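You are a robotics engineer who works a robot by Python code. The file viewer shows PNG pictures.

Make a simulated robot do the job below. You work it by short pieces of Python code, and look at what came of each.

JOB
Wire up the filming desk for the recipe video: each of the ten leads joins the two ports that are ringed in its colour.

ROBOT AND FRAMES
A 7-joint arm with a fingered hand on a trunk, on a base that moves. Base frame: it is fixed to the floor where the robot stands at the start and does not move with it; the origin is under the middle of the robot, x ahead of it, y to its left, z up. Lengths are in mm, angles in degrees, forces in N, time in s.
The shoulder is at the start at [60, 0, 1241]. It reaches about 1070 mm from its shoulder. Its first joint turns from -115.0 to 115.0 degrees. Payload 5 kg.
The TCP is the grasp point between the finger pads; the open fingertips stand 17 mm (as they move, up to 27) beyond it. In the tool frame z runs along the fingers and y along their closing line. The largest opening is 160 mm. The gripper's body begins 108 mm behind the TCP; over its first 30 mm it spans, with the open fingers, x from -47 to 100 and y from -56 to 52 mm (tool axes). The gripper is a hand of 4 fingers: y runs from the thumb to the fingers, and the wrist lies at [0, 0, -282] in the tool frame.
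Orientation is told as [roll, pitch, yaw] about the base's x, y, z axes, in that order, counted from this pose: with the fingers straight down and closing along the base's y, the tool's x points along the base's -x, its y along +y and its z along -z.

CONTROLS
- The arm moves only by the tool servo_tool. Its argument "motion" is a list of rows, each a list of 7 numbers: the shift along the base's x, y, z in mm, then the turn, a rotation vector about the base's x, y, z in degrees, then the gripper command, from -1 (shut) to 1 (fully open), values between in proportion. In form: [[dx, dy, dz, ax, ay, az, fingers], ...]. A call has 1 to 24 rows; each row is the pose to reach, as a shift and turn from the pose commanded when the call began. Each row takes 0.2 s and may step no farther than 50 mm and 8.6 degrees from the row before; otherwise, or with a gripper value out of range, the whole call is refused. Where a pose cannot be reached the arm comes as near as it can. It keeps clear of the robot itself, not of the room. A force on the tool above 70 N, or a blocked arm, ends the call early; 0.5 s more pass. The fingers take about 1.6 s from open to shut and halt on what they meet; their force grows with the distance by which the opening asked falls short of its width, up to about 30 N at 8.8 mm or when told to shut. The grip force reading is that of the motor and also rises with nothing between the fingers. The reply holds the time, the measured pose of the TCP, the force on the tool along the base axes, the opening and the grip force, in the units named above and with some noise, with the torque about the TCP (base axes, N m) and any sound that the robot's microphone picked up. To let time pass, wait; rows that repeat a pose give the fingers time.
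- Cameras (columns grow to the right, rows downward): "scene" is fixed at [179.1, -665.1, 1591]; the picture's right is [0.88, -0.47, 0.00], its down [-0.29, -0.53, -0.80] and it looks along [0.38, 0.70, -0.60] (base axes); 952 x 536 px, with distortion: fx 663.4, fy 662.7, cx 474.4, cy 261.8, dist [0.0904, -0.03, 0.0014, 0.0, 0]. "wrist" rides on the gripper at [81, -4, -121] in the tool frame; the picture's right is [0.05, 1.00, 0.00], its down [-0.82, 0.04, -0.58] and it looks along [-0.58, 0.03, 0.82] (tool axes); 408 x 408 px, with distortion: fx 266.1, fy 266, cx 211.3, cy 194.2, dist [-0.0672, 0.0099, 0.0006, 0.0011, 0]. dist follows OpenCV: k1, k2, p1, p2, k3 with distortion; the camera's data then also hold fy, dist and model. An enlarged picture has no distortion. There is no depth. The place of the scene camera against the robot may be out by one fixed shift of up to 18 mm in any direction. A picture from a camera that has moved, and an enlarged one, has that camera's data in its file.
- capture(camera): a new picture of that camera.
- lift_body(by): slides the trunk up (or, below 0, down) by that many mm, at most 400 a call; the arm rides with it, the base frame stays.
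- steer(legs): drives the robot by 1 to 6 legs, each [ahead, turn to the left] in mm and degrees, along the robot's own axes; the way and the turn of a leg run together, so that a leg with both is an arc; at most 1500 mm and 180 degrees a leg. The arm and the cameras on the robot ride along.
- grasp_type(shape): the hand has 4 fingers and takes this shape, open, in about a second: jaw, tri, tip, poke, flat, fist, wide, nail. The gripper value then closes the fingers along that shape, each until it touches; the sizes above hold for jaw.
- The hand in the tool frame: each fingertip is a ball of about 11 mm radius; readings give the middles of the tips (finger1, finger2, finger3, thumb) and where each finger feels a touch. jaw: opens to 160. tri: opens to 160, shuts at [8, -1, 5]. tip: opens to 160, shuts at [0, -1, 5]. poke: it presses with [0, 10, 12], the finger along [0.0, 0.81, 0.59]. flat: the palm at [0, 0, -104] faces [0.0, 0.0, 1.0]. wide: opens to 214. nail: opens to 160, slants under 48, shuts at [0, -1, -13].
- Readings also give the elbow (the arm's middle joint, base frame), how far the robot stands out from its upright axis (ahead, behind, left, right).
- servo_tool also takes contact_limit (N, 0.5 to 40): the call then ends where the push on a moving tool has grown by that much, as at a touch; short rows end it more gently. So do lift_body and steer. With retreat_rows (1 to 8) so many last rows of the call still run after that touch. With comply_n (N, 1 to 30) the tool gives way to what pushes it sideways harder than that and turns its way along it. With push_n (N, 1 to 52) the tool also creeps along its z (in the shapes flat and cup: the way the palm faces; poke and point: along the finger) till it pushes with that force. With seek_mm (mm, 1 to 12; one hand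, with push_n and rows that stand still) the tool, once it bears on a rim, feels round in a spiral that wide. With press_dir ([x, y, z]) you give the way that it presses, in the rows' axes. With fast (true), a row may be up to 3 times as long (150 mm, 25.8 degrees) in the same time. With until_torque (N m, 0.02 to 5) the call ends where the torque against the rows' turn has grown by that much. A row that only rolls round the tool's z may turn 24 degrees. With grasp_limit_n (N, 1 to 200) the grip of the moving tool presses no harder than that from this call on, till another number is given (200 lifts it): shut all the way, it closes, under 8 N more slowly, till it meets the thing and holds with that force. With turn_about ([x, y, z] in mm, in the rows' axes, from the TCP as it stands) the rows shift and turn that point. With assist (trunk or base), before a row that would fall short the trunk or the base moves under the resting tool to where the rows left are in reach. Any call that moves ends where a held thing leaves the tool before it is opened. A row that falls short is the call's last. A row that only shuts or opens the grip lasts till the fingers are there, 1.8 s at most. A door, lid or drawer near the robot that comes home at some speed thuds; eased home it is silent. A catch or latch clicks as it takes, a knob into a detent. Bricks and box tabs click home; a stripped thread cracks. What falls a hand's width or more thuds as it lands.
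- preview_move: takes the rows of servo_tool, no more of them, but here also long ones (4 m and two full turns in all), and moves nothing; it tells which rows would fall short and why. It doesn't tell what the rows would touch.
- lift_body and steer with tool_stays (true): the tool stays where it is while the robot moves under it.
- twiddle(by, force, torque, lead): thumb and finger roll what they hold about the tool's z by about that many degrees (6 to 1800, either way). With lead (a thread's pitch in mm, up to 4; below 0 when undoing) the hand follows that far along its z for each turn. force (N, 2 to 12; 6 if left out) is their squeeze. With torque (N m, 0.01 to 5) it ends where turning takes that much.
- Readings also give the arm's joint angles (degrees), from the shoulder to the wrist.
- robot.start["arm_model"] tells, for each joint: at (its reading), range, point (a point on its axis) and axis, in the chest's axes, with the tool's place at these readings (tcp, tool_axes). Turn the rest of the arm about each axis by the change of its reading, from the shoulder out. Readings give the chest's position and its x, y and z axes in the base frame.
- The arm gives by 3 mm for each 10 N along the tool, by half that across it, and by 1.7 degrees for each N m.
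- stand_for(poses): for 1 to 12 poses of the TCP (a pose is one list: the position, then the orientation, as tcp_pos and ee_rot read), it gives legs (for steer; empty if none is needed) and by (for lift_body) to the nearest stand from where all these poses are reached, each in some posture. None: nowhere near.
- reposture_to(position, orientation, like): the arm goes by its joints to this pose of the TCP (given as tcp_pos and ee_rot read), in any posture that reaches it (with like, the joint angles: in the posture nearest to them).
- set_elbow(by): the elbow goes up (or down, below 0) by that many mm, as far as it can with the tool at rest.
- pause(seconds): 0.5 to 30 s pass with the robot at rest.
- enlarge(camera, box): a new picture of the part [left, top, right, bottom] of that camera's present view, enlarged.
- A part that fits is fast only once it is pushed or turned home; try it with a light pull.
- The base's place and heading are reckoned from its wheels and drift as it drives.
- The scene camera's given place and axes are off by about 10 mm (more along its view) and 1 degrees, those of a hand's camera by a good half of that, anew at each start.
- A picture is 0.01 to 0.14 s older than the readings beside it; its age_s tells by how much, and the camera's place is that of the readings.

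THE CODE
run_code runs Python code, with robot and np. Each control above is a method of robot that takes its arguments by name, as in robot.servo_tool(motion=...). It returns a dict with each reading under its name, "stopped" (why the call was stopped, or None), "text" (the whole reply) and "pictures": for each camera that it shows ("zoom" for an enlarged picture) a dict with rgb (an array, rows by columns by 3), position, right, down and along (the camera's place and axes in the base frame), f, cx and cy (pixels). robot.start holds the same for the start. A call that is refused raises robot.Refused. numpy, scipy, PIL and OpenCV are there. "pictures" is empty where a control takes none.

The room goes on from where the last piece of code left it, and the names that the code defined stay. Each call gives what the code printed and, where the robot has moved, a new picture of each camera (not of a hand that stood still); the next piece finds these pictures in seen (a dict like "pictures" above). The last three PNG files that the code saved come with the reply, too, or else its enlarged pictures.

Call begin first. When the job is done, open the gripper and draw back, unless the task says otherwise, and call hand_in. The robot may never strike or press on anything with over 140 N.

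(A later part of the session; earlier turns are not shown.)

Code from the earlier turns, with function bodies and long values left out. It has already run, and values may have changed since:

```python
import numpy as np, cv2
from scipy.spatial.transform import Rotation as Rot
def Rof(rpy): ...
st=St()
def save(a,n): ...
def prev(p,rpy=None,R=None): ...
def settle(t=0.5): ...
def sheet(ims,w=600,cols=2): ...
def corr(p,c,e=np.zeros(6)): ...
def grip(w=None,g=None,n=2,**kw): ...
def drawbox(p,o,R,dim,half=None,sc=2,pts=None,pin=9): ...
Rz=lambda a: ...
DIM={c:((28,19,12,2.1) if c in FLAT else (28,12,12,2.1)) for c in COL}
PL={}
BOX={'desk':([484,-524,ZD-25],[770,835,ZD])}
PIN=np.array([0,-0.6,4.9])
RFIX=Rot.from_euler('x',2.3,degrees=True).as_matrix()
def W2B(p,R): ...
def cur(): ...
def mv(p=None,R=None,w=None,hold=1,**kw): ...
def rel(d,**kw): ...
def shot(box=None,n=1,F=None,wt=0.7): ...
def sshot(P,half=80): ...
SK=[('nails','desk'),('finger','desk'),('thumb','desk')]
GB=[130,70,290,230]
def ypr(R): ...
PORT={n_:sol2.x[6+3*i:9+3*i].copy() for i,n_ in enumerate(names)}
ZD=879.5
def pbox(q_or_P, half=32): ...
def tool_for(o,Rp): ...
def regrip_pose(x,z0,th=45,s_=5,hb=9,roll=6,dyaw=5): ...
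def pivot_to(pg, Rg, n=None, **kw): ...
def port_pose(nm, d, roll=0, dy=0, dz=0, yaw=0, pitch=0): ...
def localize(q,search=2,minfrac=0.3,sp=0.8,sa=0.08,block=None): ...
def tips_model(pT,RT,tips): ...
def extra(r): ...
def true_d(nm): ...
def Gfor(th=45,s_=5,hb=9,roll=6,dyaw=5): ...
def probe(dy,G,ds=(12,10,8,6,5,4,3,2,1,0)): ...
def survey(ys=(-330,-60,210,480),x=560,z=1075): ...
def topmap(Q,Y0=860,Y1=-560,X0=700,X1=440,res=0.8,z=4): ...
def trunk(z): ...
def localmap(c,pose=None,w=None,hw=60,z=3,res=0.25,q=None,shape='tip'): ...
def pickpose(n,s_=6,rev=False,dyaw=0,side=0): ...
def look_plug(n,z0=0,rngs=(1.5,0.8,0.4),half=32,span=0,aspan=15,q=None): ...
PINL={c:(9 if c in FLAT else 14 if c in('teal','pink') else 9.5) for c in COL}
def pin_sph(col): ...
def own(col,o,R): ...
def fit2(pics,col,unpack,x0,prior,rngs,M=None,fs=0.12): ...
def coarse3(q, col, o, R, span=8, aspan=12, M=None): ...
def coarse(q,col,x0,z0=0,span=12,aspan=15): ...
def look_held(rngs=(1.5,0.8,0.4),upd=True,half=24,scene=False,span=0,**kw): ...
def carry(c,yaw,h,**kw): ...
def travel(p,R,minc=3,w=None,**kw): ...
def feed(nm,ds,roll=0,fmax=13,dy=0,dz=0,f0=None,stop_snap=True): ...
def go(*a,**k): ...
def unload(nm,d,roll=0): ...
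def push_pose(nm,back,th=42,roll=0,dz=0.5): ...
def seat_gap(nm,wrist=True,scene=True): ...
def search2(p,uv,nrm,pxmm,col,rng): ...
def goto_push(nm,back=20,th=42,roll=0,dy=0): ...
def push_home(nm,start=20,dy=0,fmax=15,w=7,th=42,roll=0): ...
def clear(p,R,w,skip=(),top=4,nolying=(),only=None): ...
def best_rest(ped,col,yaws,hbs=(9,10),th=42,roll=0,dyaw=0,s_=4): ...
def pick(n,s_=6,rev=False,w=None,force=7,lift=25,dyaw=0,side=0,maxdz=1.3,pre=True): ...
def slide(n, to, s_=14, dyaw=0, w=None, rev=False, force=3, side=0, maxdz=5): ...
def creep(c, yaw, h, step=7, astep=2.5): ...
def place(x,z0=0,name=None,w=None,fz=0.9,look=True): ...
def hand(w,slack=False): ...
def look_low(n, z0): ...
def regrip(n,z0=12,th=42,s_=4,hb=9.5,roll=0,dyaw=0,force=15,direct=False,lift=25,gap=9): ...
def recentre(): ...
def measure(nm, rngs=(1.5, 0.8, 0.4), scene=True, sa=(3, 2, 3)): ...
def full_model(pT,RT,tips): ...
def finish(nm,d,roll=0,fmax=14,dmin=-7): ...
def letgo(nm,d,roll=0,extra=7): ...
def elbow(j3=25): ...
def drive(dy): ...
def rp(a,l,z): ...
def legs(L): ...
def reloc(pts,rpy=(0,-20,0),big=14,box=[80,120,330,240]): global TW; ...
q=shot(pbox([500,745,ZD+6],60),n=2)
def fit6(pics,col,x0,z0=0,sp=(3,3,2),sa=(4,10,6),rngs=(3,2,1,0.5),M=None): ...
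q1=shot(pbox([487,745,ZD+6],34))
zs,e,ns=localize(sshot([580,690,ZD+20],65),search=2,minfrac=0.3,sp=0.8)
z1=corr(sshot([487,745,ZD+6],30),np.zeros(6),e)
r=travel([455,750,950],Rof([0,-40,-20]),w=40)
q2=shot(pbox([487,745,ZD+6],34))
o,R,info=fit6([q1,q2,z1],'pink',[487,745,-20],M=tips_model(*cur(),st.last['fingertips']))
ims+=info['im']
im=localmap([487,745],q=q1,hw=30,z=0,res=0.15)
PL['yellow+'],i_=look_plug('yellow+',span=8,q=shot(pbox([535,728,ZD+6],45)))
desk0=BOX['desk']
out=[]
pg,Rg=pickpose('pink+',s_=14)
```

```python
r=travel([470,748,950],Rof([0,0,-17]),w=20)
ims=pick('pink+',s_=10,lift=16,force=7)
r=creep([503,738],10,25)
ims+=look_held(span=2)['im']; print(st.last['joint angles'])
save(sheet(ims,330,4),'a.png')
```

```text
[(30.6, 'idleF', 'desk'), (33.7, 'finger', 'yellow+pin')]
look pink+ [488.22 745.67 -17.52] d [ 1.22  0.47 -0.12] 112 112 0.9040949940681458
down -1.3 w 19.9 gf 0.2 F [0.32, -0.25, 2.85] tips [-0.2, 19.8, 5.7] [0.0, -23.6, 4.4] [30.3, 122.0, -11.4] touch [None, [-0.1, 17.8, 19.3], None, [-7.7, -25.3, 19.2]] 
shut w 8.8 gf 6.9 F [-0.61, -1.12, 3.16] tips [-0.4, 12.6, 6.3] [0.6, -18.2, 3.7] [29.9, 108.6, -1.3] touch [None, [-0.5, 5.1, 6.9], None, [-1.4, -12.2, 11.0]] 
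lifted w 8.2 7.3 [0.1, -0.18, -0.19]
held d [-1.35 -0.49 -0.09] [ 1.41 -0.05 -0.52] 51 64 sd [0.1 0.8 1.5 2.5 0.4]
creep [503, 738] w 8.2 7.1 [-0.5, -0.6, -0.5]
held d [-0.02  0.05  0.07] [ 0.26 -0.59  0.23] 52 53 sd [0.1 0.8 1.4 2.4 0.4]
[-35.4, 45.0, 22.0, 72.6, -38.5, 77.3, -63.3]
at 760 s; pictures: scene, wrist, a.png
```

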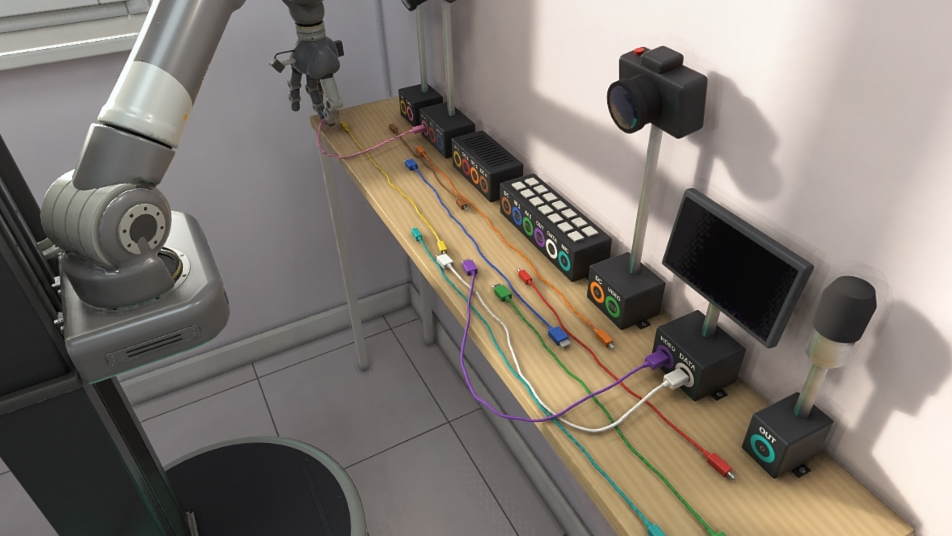

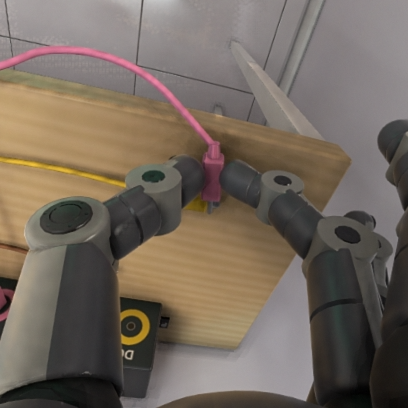

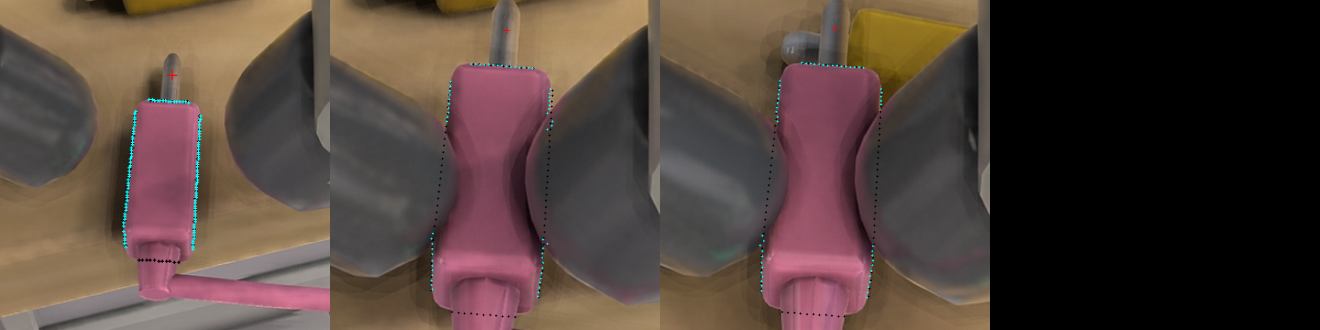

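```python
BOX['desk']=desk0
xy,i_=look_plug('yellow+',span=5,q=q); xp,_i=(None,None)
PL['yellow+']=xy+[1.0,0.4,0]
r=creep([520,733],50,27); r=creep(PL['yellow+'][:2],88,28); print(r['joint angles'])
ims=[i_['im']]+look_held(span=2)['im']
x,i2=look_plug('yellow+',span=0); ims.append(i2['im'])
save(sheet(ims+[shot(GB)['rgb']],330,4),'a.png')
```

```text
look yellow+ [534.8  728.92  90.16] d [ 1.25 -0.97 -0.3 ] 105 109 0.9293471574783325
creep [520, 733] w 8.2 6.9 [0.3, 0.0, 0.2]
creep [535.8  729.32] w 8.2 7.3 [0.0, -0.2, 0.2]
[-26.6, 49.8, 34.8, 68.5, -51.5, 82.6, -140.4]
held d [0.04 0.04 0.07] [ 0.71 -0.4  -0.1 ] 44 53 sd [0.1 0.8 1.4 2.5 0.4]
look yellow+ [536.2  728.13  89.6 ] d [ 0.4  -1.18 -0.56] 40 86 None
at 768 s; pictures: scene, wrist, a.png
```

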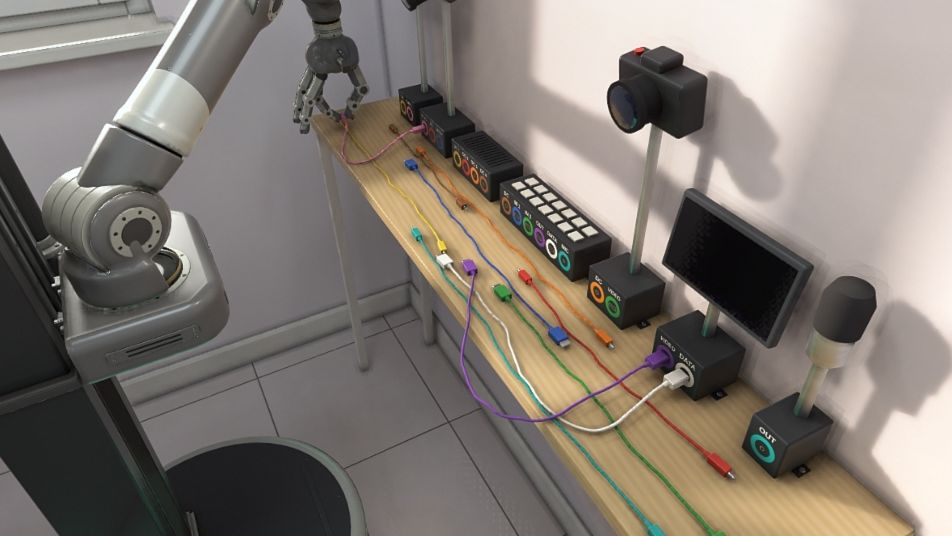

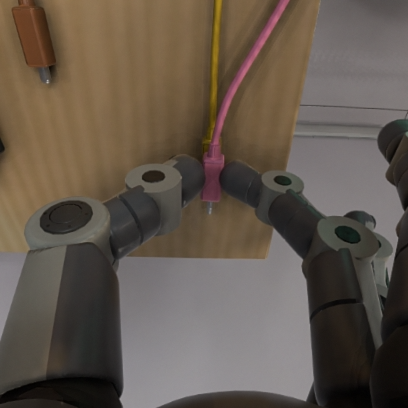

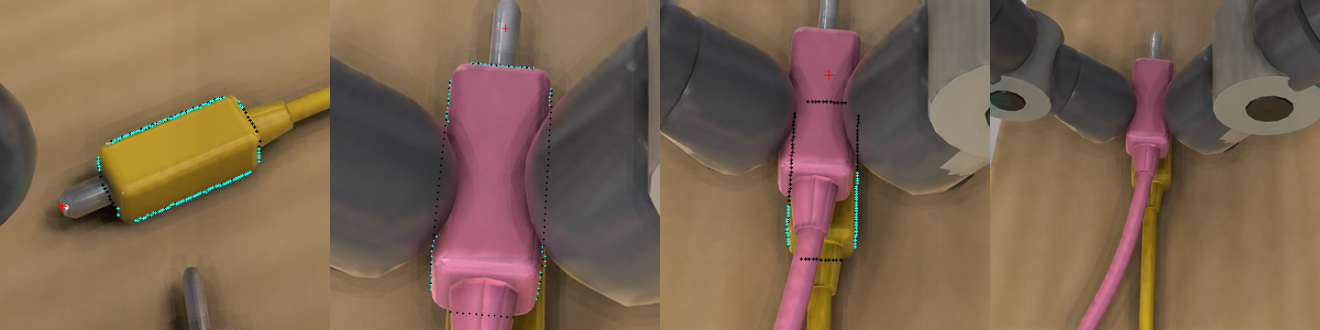

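```python
PL['yellow+']=np.array([536.2,728.5,89.8])
ims=place([536.2,727.5,88],12)
pg,Rg=regrip_pose(PL['pink+'],12,42,4,9.5,0,0); print(prev(*W2B(pg,Rg)[:1],R=W2B(pg,Rg)[1])['text'][:200])
save(sheet(ims,330,4),'a.png')
```

```text
held d [-0.1  -0.03  0.08] [-0.3  -0.6  -0.14] 49 53 sd [0.1 0.7 1.3 2.5 0.4]
set down at -0.0 [-0.23, -0.3, 2.65]
look pink+ [533.51 723.21  60.85] d [ -2.69  -4.29 -27.15] 66 112 0.717913031578064
every row is in reach
fingertips at the last pose, as now bent (base frame): [[441.0, 739.0, 885.0], [519.0, 722.0, 901.0], [464.0, 777.0, 925.0], [552.0, 701.0, 901.0]]
at 775 s; pictures: scene, wrist, a.png
```

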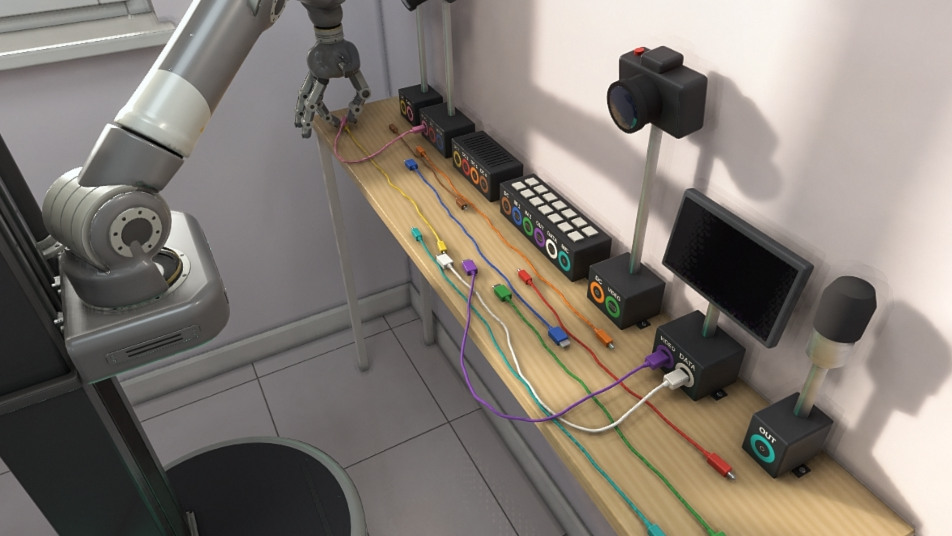

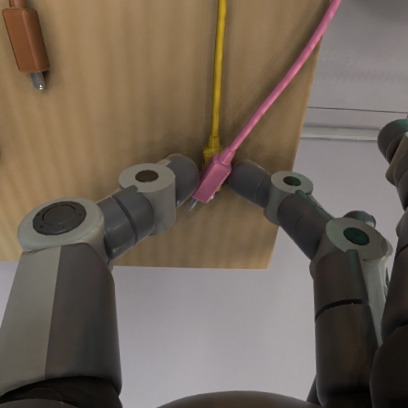

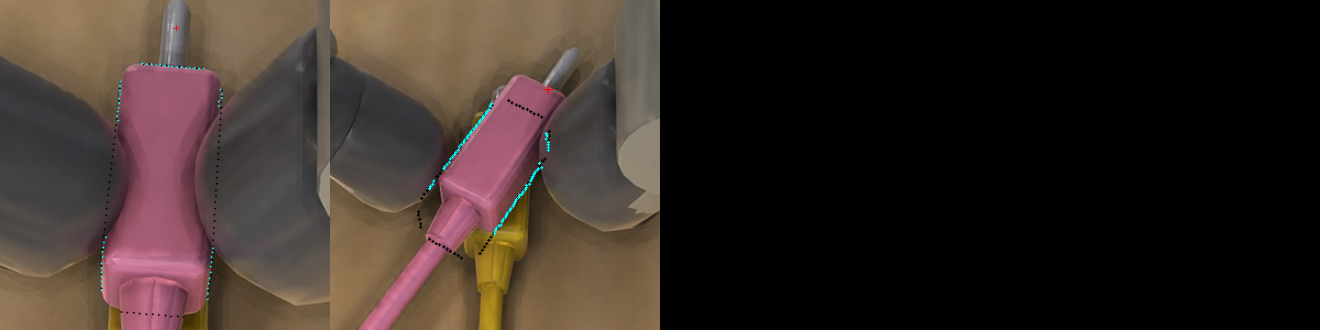

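```python
r=settle(0.6); print(r.get('touch'),r['grip_width'])
PL['pink+']=np.array([536.2,728,58.])
x,i_=look_plug('pink+',12,span=0,rngs=(2.5,1.5,0.8,0.4))
z1=corr(sshot([536,728,ZD+15],25),np.zeros(6),e)
save(sheet([i_['im'],z1['rgb']],500,2),'a.png')
```

```text
None 15.0
look pink+ [536.72 729.04  60.92] d [0.52 1.04 2.92] 87 97 None
at 776 s; pictures: scene, wrist, a.png
```

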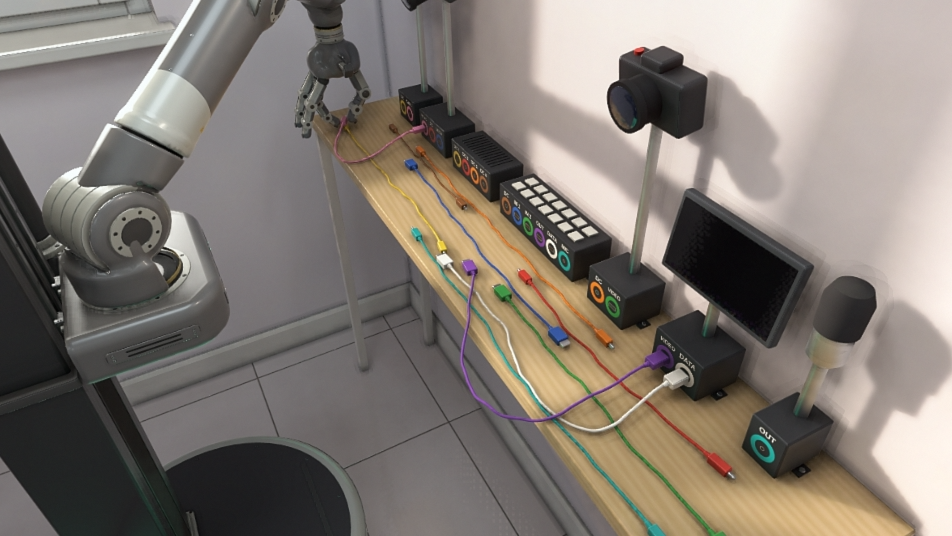

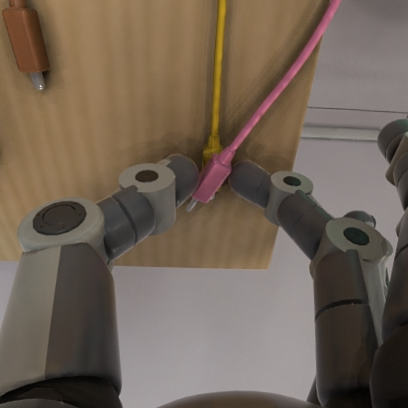

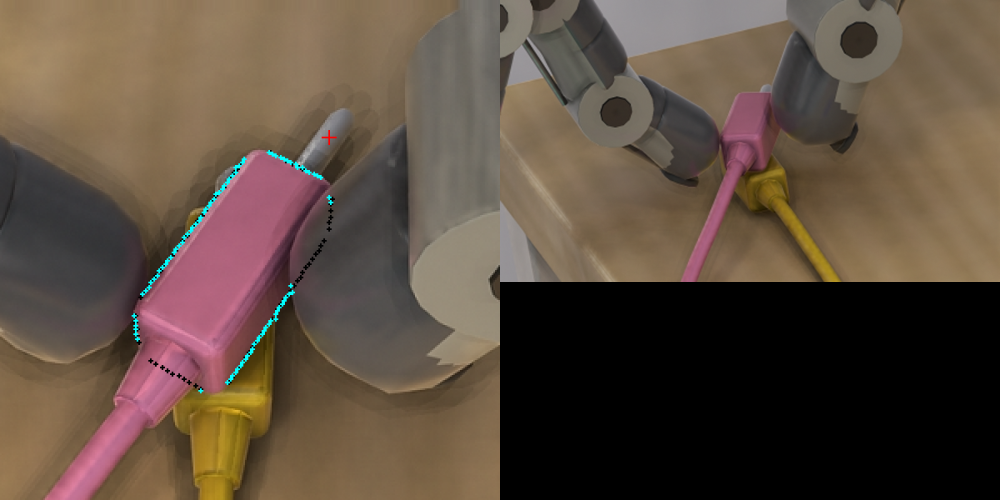

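```python
PL['pink+']=x
pg,Rg=pickpose('pink+',s_=10); pg=pg+[0,0,12]
r=pivot_to(pg+[0,0,0.5],Rg); r=grip(20); st.w=20; settle(0.5)
x,i_=look_plug('pink+',12,span=0,rngs=(2.5,1.5,0.8,0.4)); PL['pink+']=x
st.slack=True
for hb in (9.5,10.5):
  for s_ in (3,4,5):
    pg,Rg=regrip_pose(x,12,42,s_,hb,0,0); print(hb,s_,[clear(pg,Rg,ww,SK,nolying=['pink+'],top=1)[0] for ww in (9,15,20)])
st.slack=False
save(i_['im'],'a.png')
```

```text
look pink+ [537.61 729.93  43.46] d [  0.89   0.89 -17.45] 111 113 None
9.5 3 [(-0.4, 'thumb', 'yellow+'), (0.8, 'thumb', 'yellow+'), (1.7, 'thumb', 'yellow+boot')]
9.5 4 [(-0.7, 'thumb', 'yellow+'), (0.5, 'thumb', 'yellow+'), (1.9, 'thumb', 'yellow+')]
9.5 5 [(-0.9, 'thumb', 'yellow+'), (0.3, 'thumb', 'yellow+'), (1.7, 'thumb', 'yellow+')]
10.5 3 [(0.4, 'thumb', 'yellow+'), (1.6, 'thumb', 'yellow+'), (2.6, 'thumb', 'yellow+boot')]
10.5 4 [(0.2, 'thumb', 'yellow+'), (1.3, 'thumb', 'yellow+'), (2.6, 'thumb', 'yellow+')]
10.5 5 [(-0.0, 'thumb', 'yellow+'), (1.1, 'thumb', 'yellow+'), (2.5, 'thumb', 'yellow+')]
at 780 s; pictures: scene, wrist, a.png
```

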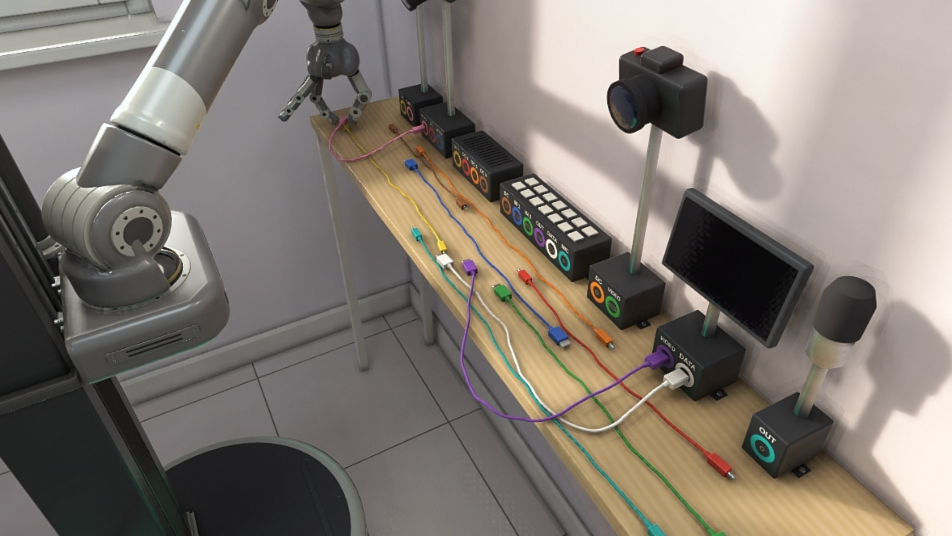

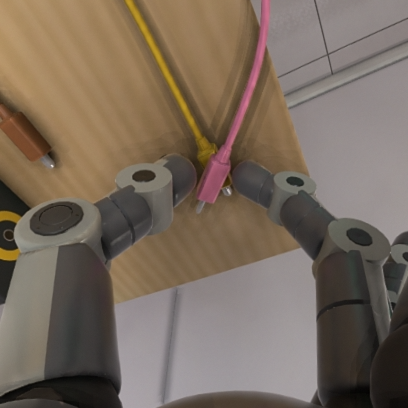

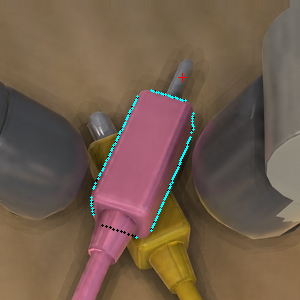

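```python
ims=regrip('pink+',12,th=42,s_=3.5,hb=10.3,roll=0,dyaw=0,force=14,direct=True)
print(st.last['grip_width'],st.last['finger_force'],st.last.get('touch'),st.last['joint angles'])
save(sheet(ims+[shot(GB)['rgb']],330,4),'a.png')
```

```text
[(2.7, 'thumb', 'yellow+boot'), (2.9, 'thumb', 'yellow+'), (8.8, 'finger', 'yellow+')]
low pink+ [-0.07  0.11 -0.55  0.04  0.1  -0.09] 74 74
at plug [0.44, 0.26, -0.52] None [-57.3, 27.9, -13.1, 115.8, -36.6, -8.0, -41.8]
low pink+ [-0.03 -0.31  0.    0.03  0.06 -0.09] 71 71
shut w 7.5 gf 14.2 F [-0.04, 0.22, 0.12] tips [0.5, 13.5, 6.2] [0.3, -16.3, 3.5] [30.3, 98.7, 2.8] touch [None, [0.1, 5.3, 6.3], None, [-0.2, -7.4, 4.1]] 
held d [ 0.05 -0.08  0.39] [-0.12 -0.2  -1.78] 23 27 sd [0.3 0.4 1.7 0.7 1.1]
7.5 13.6 [None, [-0.5, 5.8, 5.9], None, [-0.2, -7.5, 3.9]] [-52.2, 24.9, -7.1, 115.2, -40.6, -3.3, -41.9]
at 790 s; pictures: scene, wrist, a.png
```

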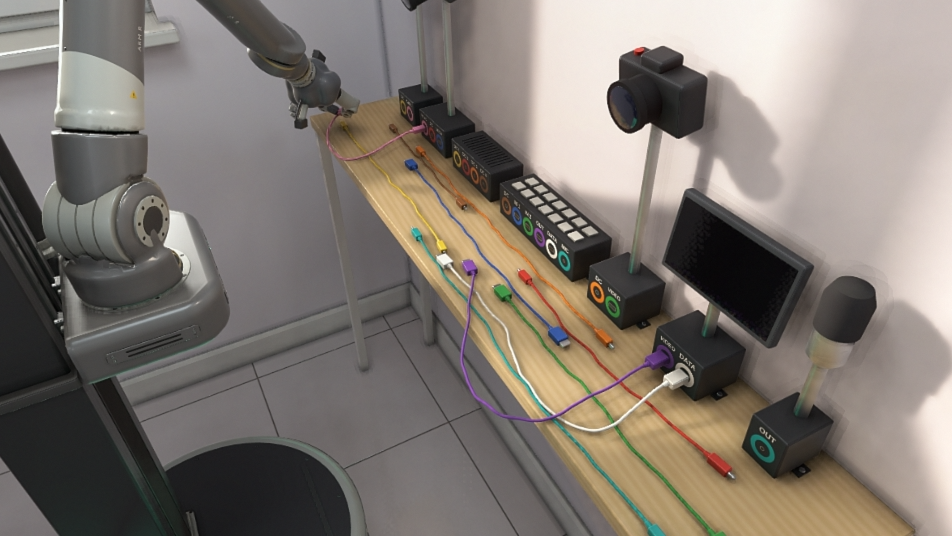

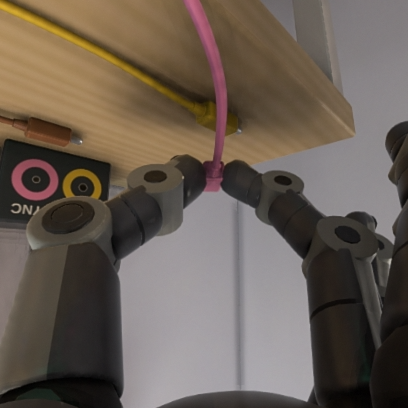

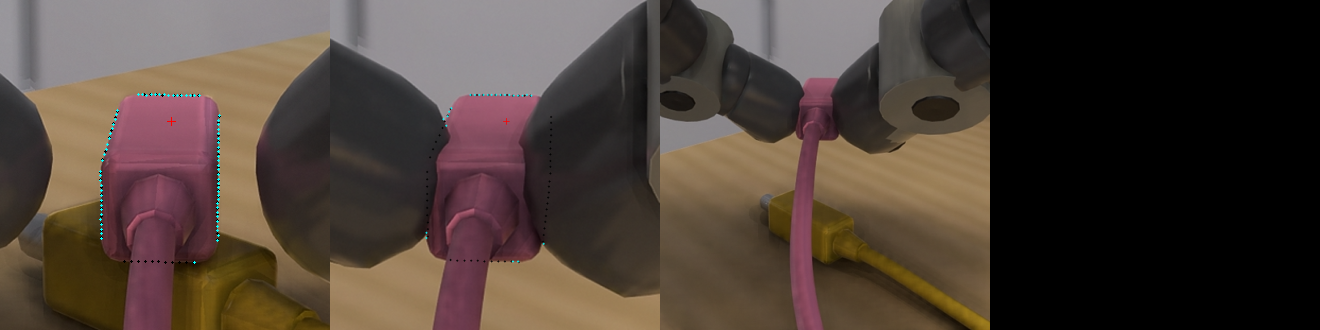

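```python
trunk(960); print(st.last['joint angles'])
r=carry([570,700],10,56,guard=False,step=15,astep=4); print(r['joint angles'])
nm='L_pink'
r=travel(*tool_for(*port_pose(nm,30,0,dz=24)),step=15); print(r['joint angles'])
ims=measure(nm)
print(clear(*tool_for(*port_pose(nm,0,0)),8,top=4))
save(sheet(ims,400,3),'a.png')
```

```text
[-18.9, 16.1, 31.2, 110.0, -36.5, 18.2, -63.3]
[-44.9, 18.2, 9.8, 102.4, -63.5, 42.4, -20.7]
[-42.7, 22.8, 7.0, 95.7, -63.0, 47.2, -21.1]
fix [-1.3   0.1  -0.43] [0.04 0.18 0.14] [('L_yellow', np.float64(0.46))]
scene [-0.49 -0.44 -0.13] 3
measure [-2.29 -0.31  0.63  0.29  0.42  0.35] [(29, 29), (40, 41)] 65 sd [0.1 0.2 0.2 1.3 0.7 0.8]
[(6.3, 'nails', 'L'), (7.5, 'idleRs', 'desk'), (10.4, 'thumb', 'L'), (11.9, 'finger', 'L')]
at 797 s; pictures: scene, wrist, a.png
```

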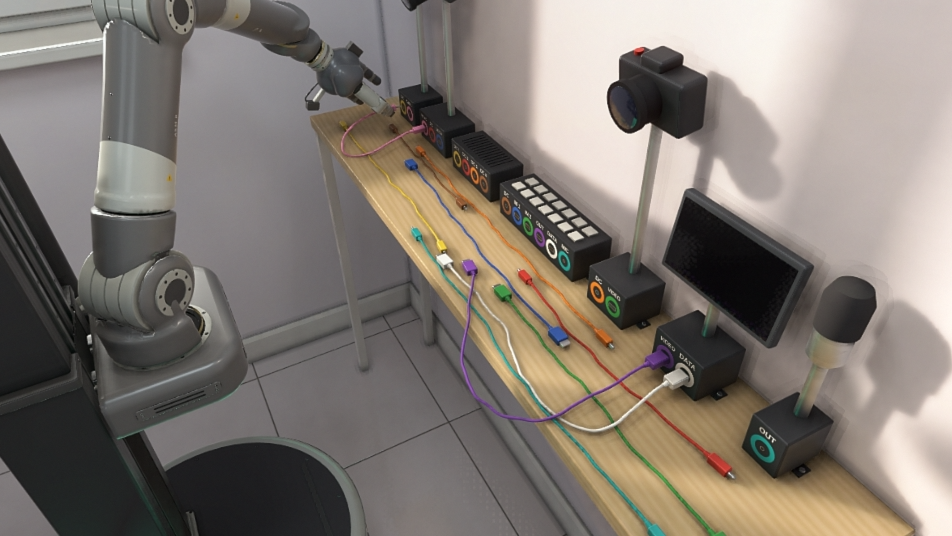

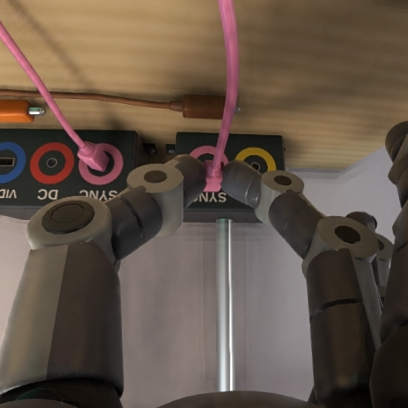

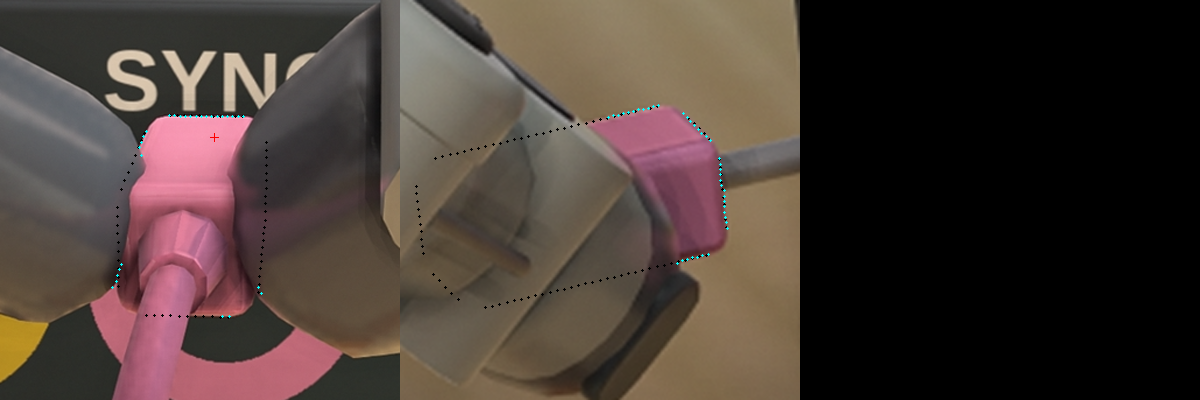

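```python
r=travel(*tool_for(*port_pose(nm,19,0)),step=8)
ims=measure(nm)
r=mv(*tool_for(*port_pose(nm,17,0)),hold=2)
d=feed(nm,[15,13.5,12,10.5,9,7,5,3],0,fmax=6)
ims.append(sshot(PORT[nm],25)['rgb'])
save(sheet(ims,400,3),'a.png')
```

```text
fix [-0.16 -0.41  0.46] [-0.03  0.13  0.38] [('L_pink', np.float64(0.37))]
scene [-0.39 -0.31 -0.1 ] 4
measure [ 1.4   0.28 -0.37 -0.5  -0.06 -0.83] [(26, 29), (41, 45)] 61 sd [0.1 0.2 0.3 1.3 0.7 0.8]
15 [ 0.   0.1 -0. ] w 6.7 gf 14.0 idle False False [94.8, 3.7]
13.5 [-0.3 -0.3 -0.3] w 6.7 gf 13.8 idle False False [94.8, 3.7]
12 [-0.1 -0.2 -0.4] w 6.7 gf 13.8 idle False False [94.8, 3.7]
10.5 [-0.4 -0.5 -0.2] w 6.7 gf 13.9 idle False False [94.8, 3.7]
9 [-1.7 -0.3 -0.2] w 6.7 gf 13.7 idle False False [94.8, 3.7]
7 [-3.8 -0.2 -0. ] w 7.5 gf 13.6 idle False False [94.8, 3.7]
5 [-2.7 -0.4  0.1] w 7.5 gf 13.8 idle False False [94.8, 3.7]
3 [-5.  -0.7 -0.4] w 7.5 gf 14.2 idle False False [94.8, 3.7]
at 806 s; pictures: scene, wrist, a.png
```

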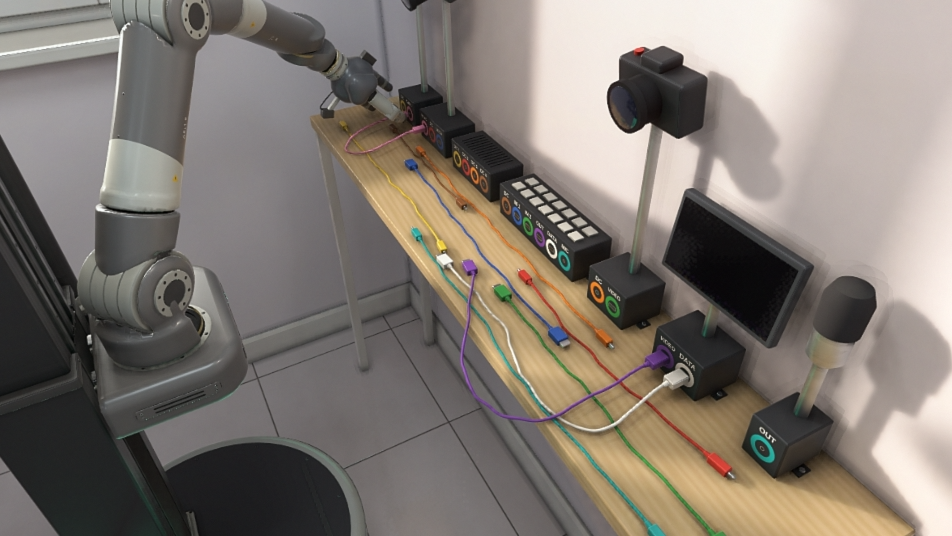

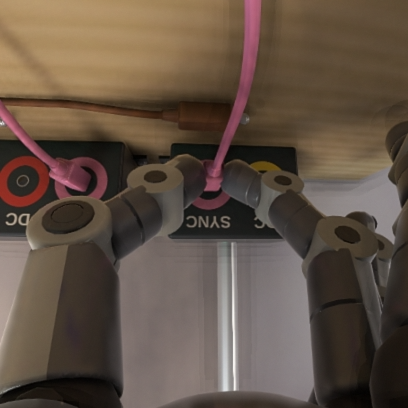

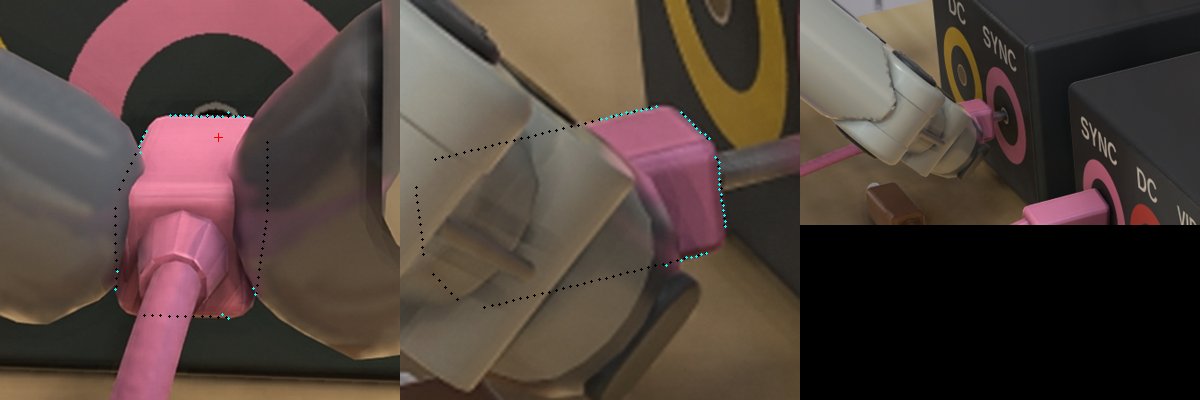

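```python
d=finish(nm,3,0,fmax=14)
z=sshot(PORT[nm],20)
if st.heard:
    letgo(nm,d,0); r=rel([-15,0,25],step=8)
    x,ims=seat_gap(nm); save(sheet(ims+[z['rgb']],400,3),'a.png')
else: save(z['rgb'],'a.png')
```

```text
HEARD snap
finish 2:-6/-0/0 1:-8/-0/-0 0:-9/-2/-0 -1:-10/-1/0 -2:-12/-2/-0 -3:-13/-2/-0 -4:-9/-1/-0 -5:-10/-2/-0 -6:-11/-2/0 -7:-13/-2/0 w 8.2 14.4 snap
unloaded at -0.0 [-1.61, -0.87, -0.38]
open [-0.09, -0.03, -0.29] None
gap L_pink [ 0.17  0.13  0.22  0.4   0.58 -1.  ] 189 197
at 823 s; pictures: scene, wrist, a.png
```

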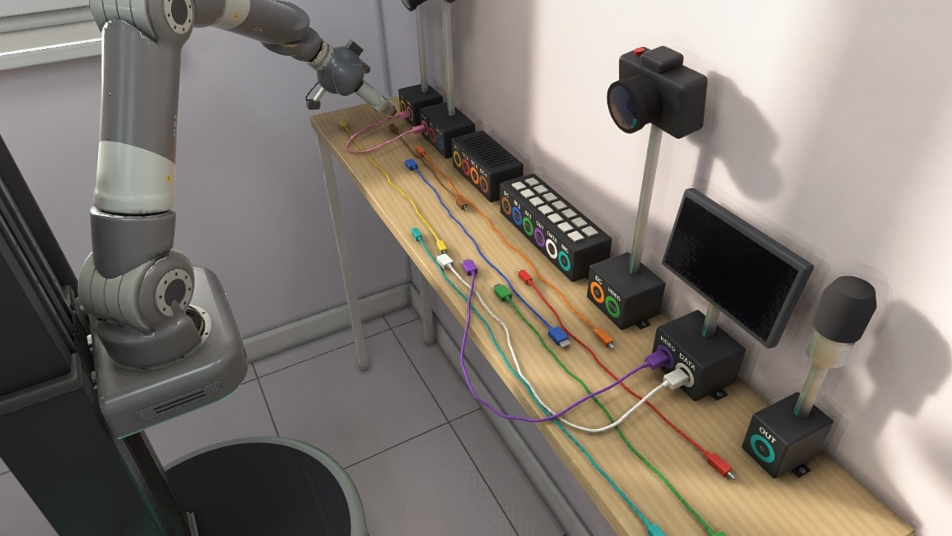

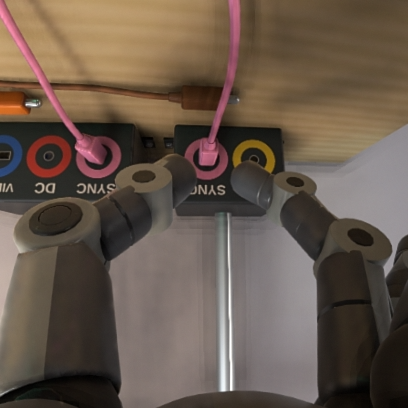

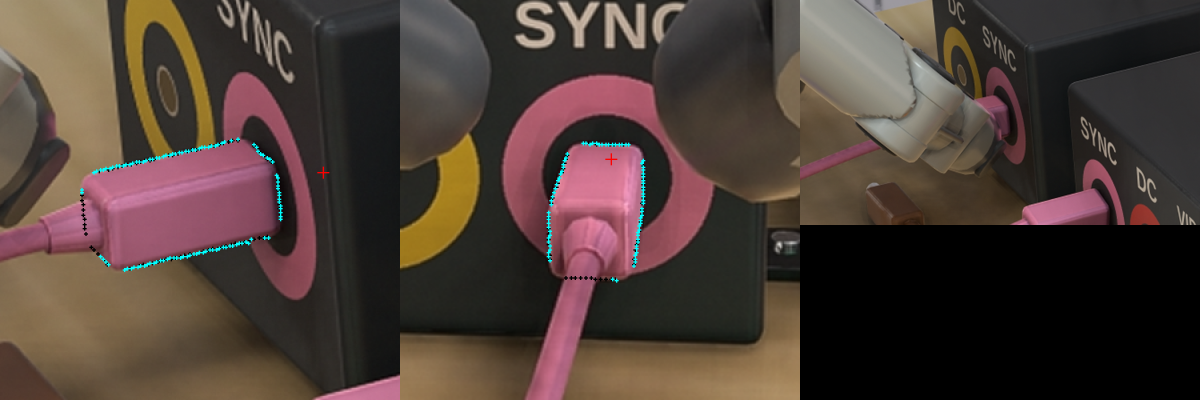

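```python
r=travel([560,660,1010],Rof([0,-30,0]),w=40); r=travel([520,640,1050],Rof([0,-8,0]),w=160); trunk(1040)
def survey2(pts):
    Q=[]
    for p in pts:
        r=travel(p,Rof([0,-8,0]),w=160); Q.append(shot([0,0,408,270],n=2))
    st.Q=Q; return Q
Q=survey2([(530,660,1050),(550,420,1070),(555,170,1070)])
im=topmap(Q,Y0=860,Y1=-60,res=0.65); save(im,'a.png'); print(st.last['joint angles'])
```

```text
[3.2, 3.7, -5.7, 102.1, -20.4, 78.4, -121.5]
at 835 s; pictures: scene, wrist, a.png
```

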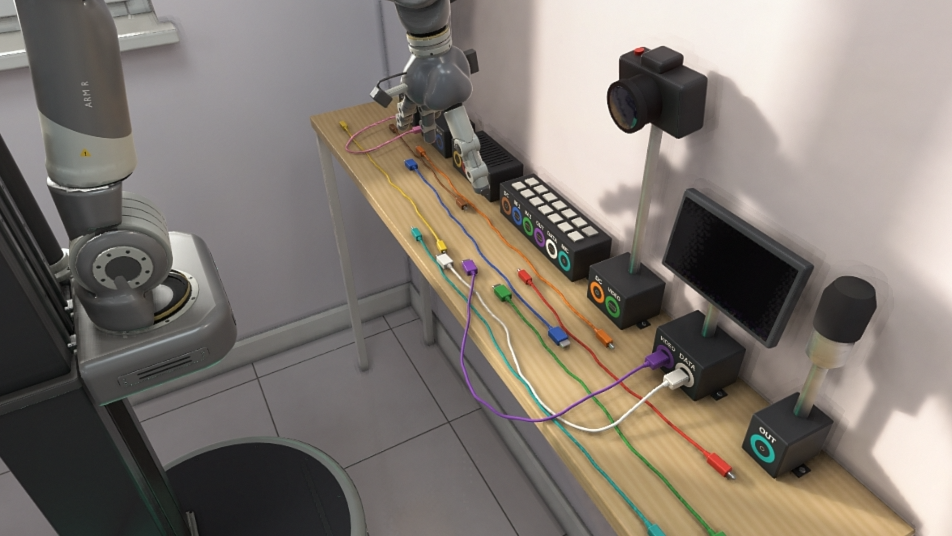

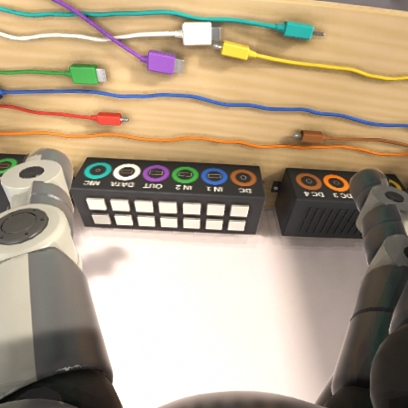

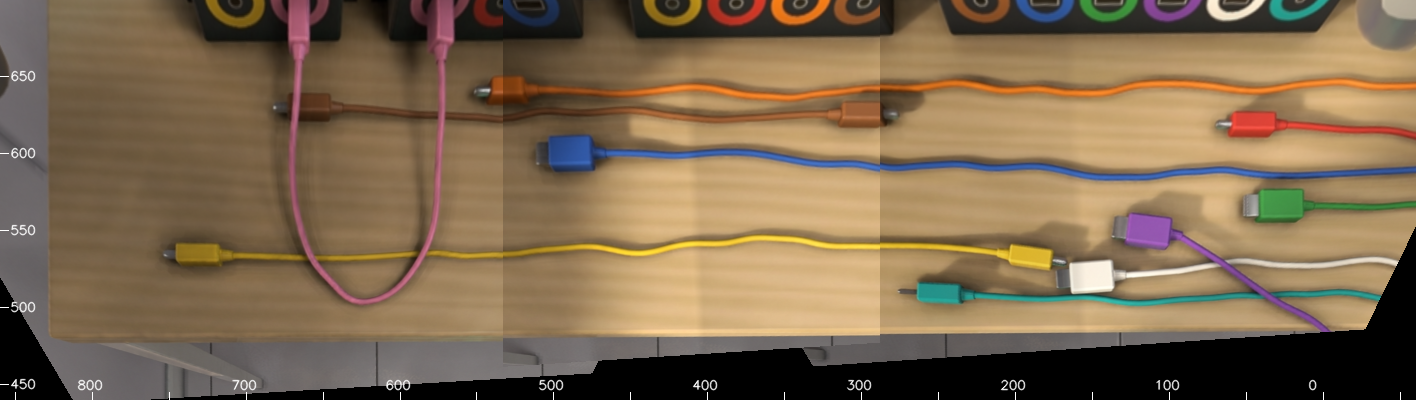

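```python
def edge_x(y): return 480.8-0.0092*(y-745)+0.0
BOX['desk']=([edge_x(745),-524,854.5],[770,835,879.5])
st.slack=False
for inset in (5,6.5):
  for yaw in (90,75,60):
    for th in (42,50):
      for roll in (-10,-15,-20):
        x=np.array([edge_x(745)+inset+(0 if yaw==90 else 2),745,yaw])
        for hb in np.arange(6,15,0.5):
            pg,Rg=regrip_pose(x,0,th,4,hb,roll,0)
            c=min(clear(pg,Rg,ww,only='desk',top=1)[0] for ww in (8,14,19))
            if c[0]>0.4: print(inset,yaw,th,roll,hb,c); break
BOX['desk']=desk0
```

```text
5 90 42 -10 13.0 (0.5, 'nails', 'desk')
5 90 42 -15 11.5 (0.8, 'nails', 'desk')
5 90 42 -20 10.5 (0.5, 'finger', 'desk')
5 90 50 -10 12.5 (0.6, 'nails', 'desk')
5 90 50 -15 10.5 (0.5, 'nails', 'desk')
5 90 50 -20 10.5 (0.6, 'finger', 'desk')
5 75 42 -10 13.0 (0.5, 'nails', 'desk')
5 75 42 -15 11.5 (0.8, 'nails', 'desk')
5 75 42 -20 10.5 (0.5, 'finger', 'desk')
5 75 50 -10 12.5 (0.6, 'nails', 'desk')
5 75 50 -15 10.5 (0.5, 'nails', 'desk')
5 75 50 -20 10.5 (0.5, 'finger', 'desk')
5 60 42 -10 13.0 (0.5, 'nails', 'desk')
5 60 42 -15 11.5 (0.8, 'nails', 'desk')
5 60 42 -20 9.5 (0.8, 'finger', 'desk')
5 60 50 -10 12.5 (0.6, 'nails', 'desk')
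5 60 50 -15 10.5 (0.5, 'nails', 'desk')
5 60 50 -20 9.0 (0.6, 'finger', 'desk')
6.5 90 42 -10 13.0 (0.5, 'nails', 'desk')
6.5 90 42 -15 11.5 (0.8, 'nails', 'desk')
6.5 90 42 -20 12.5 (0.6, 'finger', 'desk')
6.5 90 50 -10 12.5 (0.6, 'nails', 'desk')
6.5 90 50 -15 11.0 (0.8, 'finger', 'desk')
6.5 90 50 -20 12.5 (0.7, 'finger', 'desk')
6.5 75 42 -10 13.0 (0.5, 'nails', 'desk')
6.5 75 42 -15 11.5 (0.8, 'nails', 'desk')
6.5 75 42 -20 12.5 (0.6, 'finger', 'desk')
6.5 75 50 -10 12.5 (0.6, 'nails', 'desk')
6.5 75 50 -15 11.0 (0.7, 'finger', 'desk')
6.5 75 50 -20 12.5 (0.7, 'finger', 'desk')
6.5 60 42 -10 13.0 (0.5, 'nails', 'desk')
6.5 60 42 -15 11.5 (0.8, 'nails', 'desk')
6.5 60 42 -20 11.5 (0.5, 'nails', 'desk')
6.5 60 50 -10 12.5 (0.6, 'nails', 'desk')
6.5 60 50 -15 10.5 (0.5, 'nails', 'desk')
6.5 60 50 -20 11.5 (0.6, 'finger', 'desk')
at 835 s; pictures: none, as the robot has not moved
```

```python
r=travel([520,500,1040],Rof([0,0,30]),w=20); r=travel([525,725,950],Rof([0,0,88]),w=20); print(r['joint angles'])
qe=shot(pbox([505,720,ZD],55)); ime=localmap([505,720],q=qe,hw=45,z=0,res=0.2)
ims=pick('yellow+',s_=8,lift=8,force=7)
save(sheet(ims+[ime],450,3),'a.png')
```

```text
[-33.7, 42.3, 22.4, 65.5, -41.7, 89.3, -149.0]
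[(59.5, 'thumb', 'L'), (59.9, 'thumb', 'brown+pin')]
look yellow+ [534.19 729.64  89.48] d [-2.01  1.14 -0.32] 113 113 0.949696958065033
down 0.0 w 20.8 gf 0.1 F [0.31, -0.15, 1.26] tips [-0.2, 20.1, 5.8] [0.2, -23.2, 3.4] [30.3, 122.1, -11.8] touch [None, None, None, [-2.3, -25.2, 19.0]] 
shut w 8.5 gf 7.3 F [1.14, 0.19, 2.61] tips [0.5, 12.5, 5.9] [0.2, -17.2, 3.6] [29.7, 99.4, 3.1] touch [None, [0.1, 4.3, 6.4], None, [0.7, -11.2, 11.2]] 
lifted w 8.4 7.1 [0.17, 0.11, -0.42]
held d [-0.11  0.03  0.65] [ 3.12 -1.42 -0.09] 58 68 sd [0.1 0.7 1.6 2.4 0.4]
at 850 s; pictures: scene, wrist, a.png
```

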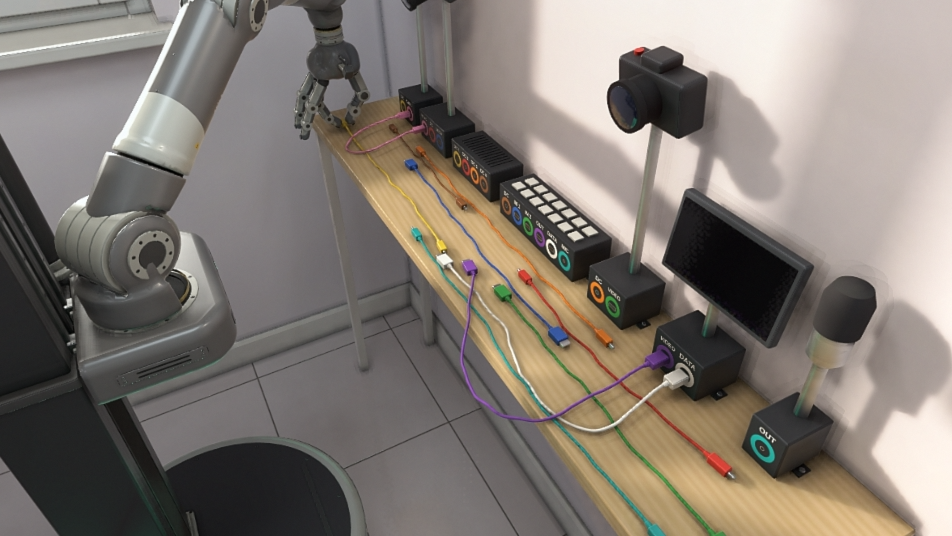

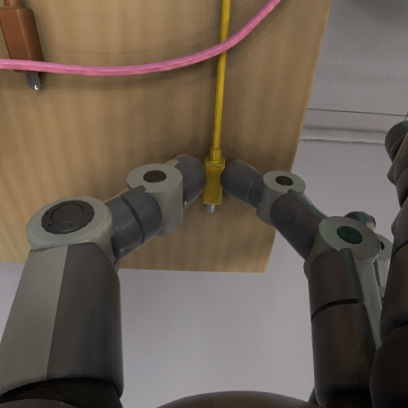

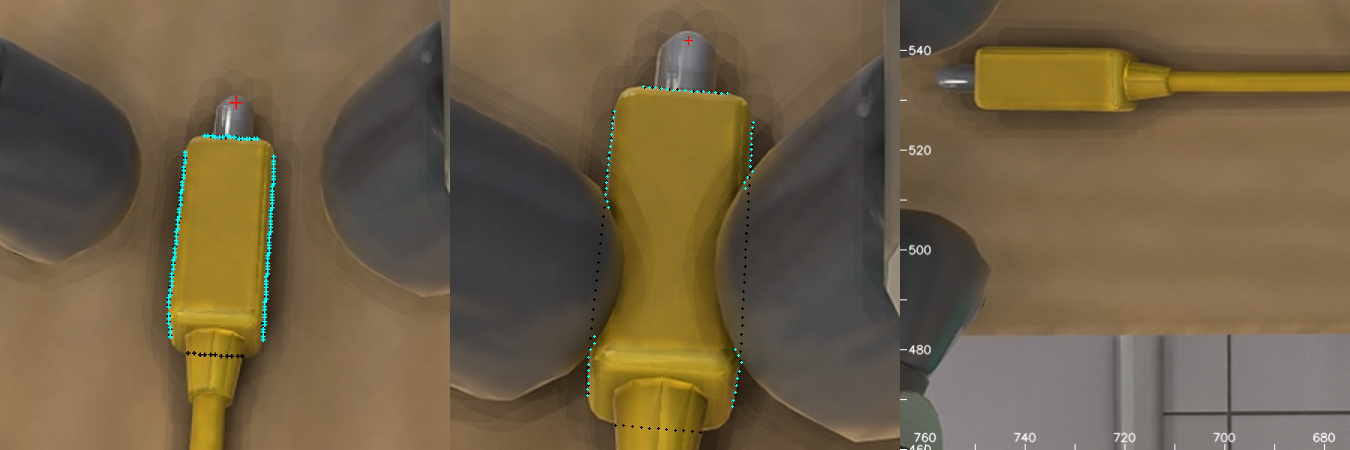

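```python
r=creep([478,742],92,13); r=creep([488.6,742],90,13)
ims=place([488.6,742,90],0,w=17)
q=shot(pbox([488,735,ZD],40)); ims.append(localmap([488,730],q=q,hw=30,z=0,res=0.15))
save(sheet(ims,400,3),'a.png')
```

```text
creep [478, 742] w 8.4 6.9 [0.7, 0.4, 0.1]
creep [488.6, 742] w 8.4 7.5 [0.2, -0.1, -0.4]
held d [-0.06 -0.04  0.  ] [ 0.31 -0.49  0.14] 57 68 sd [0.1 0.8 1.6 2.5 0.4]
set down at 0.5 [-0.13, -0.47, 1.52]
look yellow+ [488.76 742.94  90.22] d [0.16 0.94 0.22] 107 110 0.9651305675506592
at 859 s; pictures: scene, wrist, a.png
```

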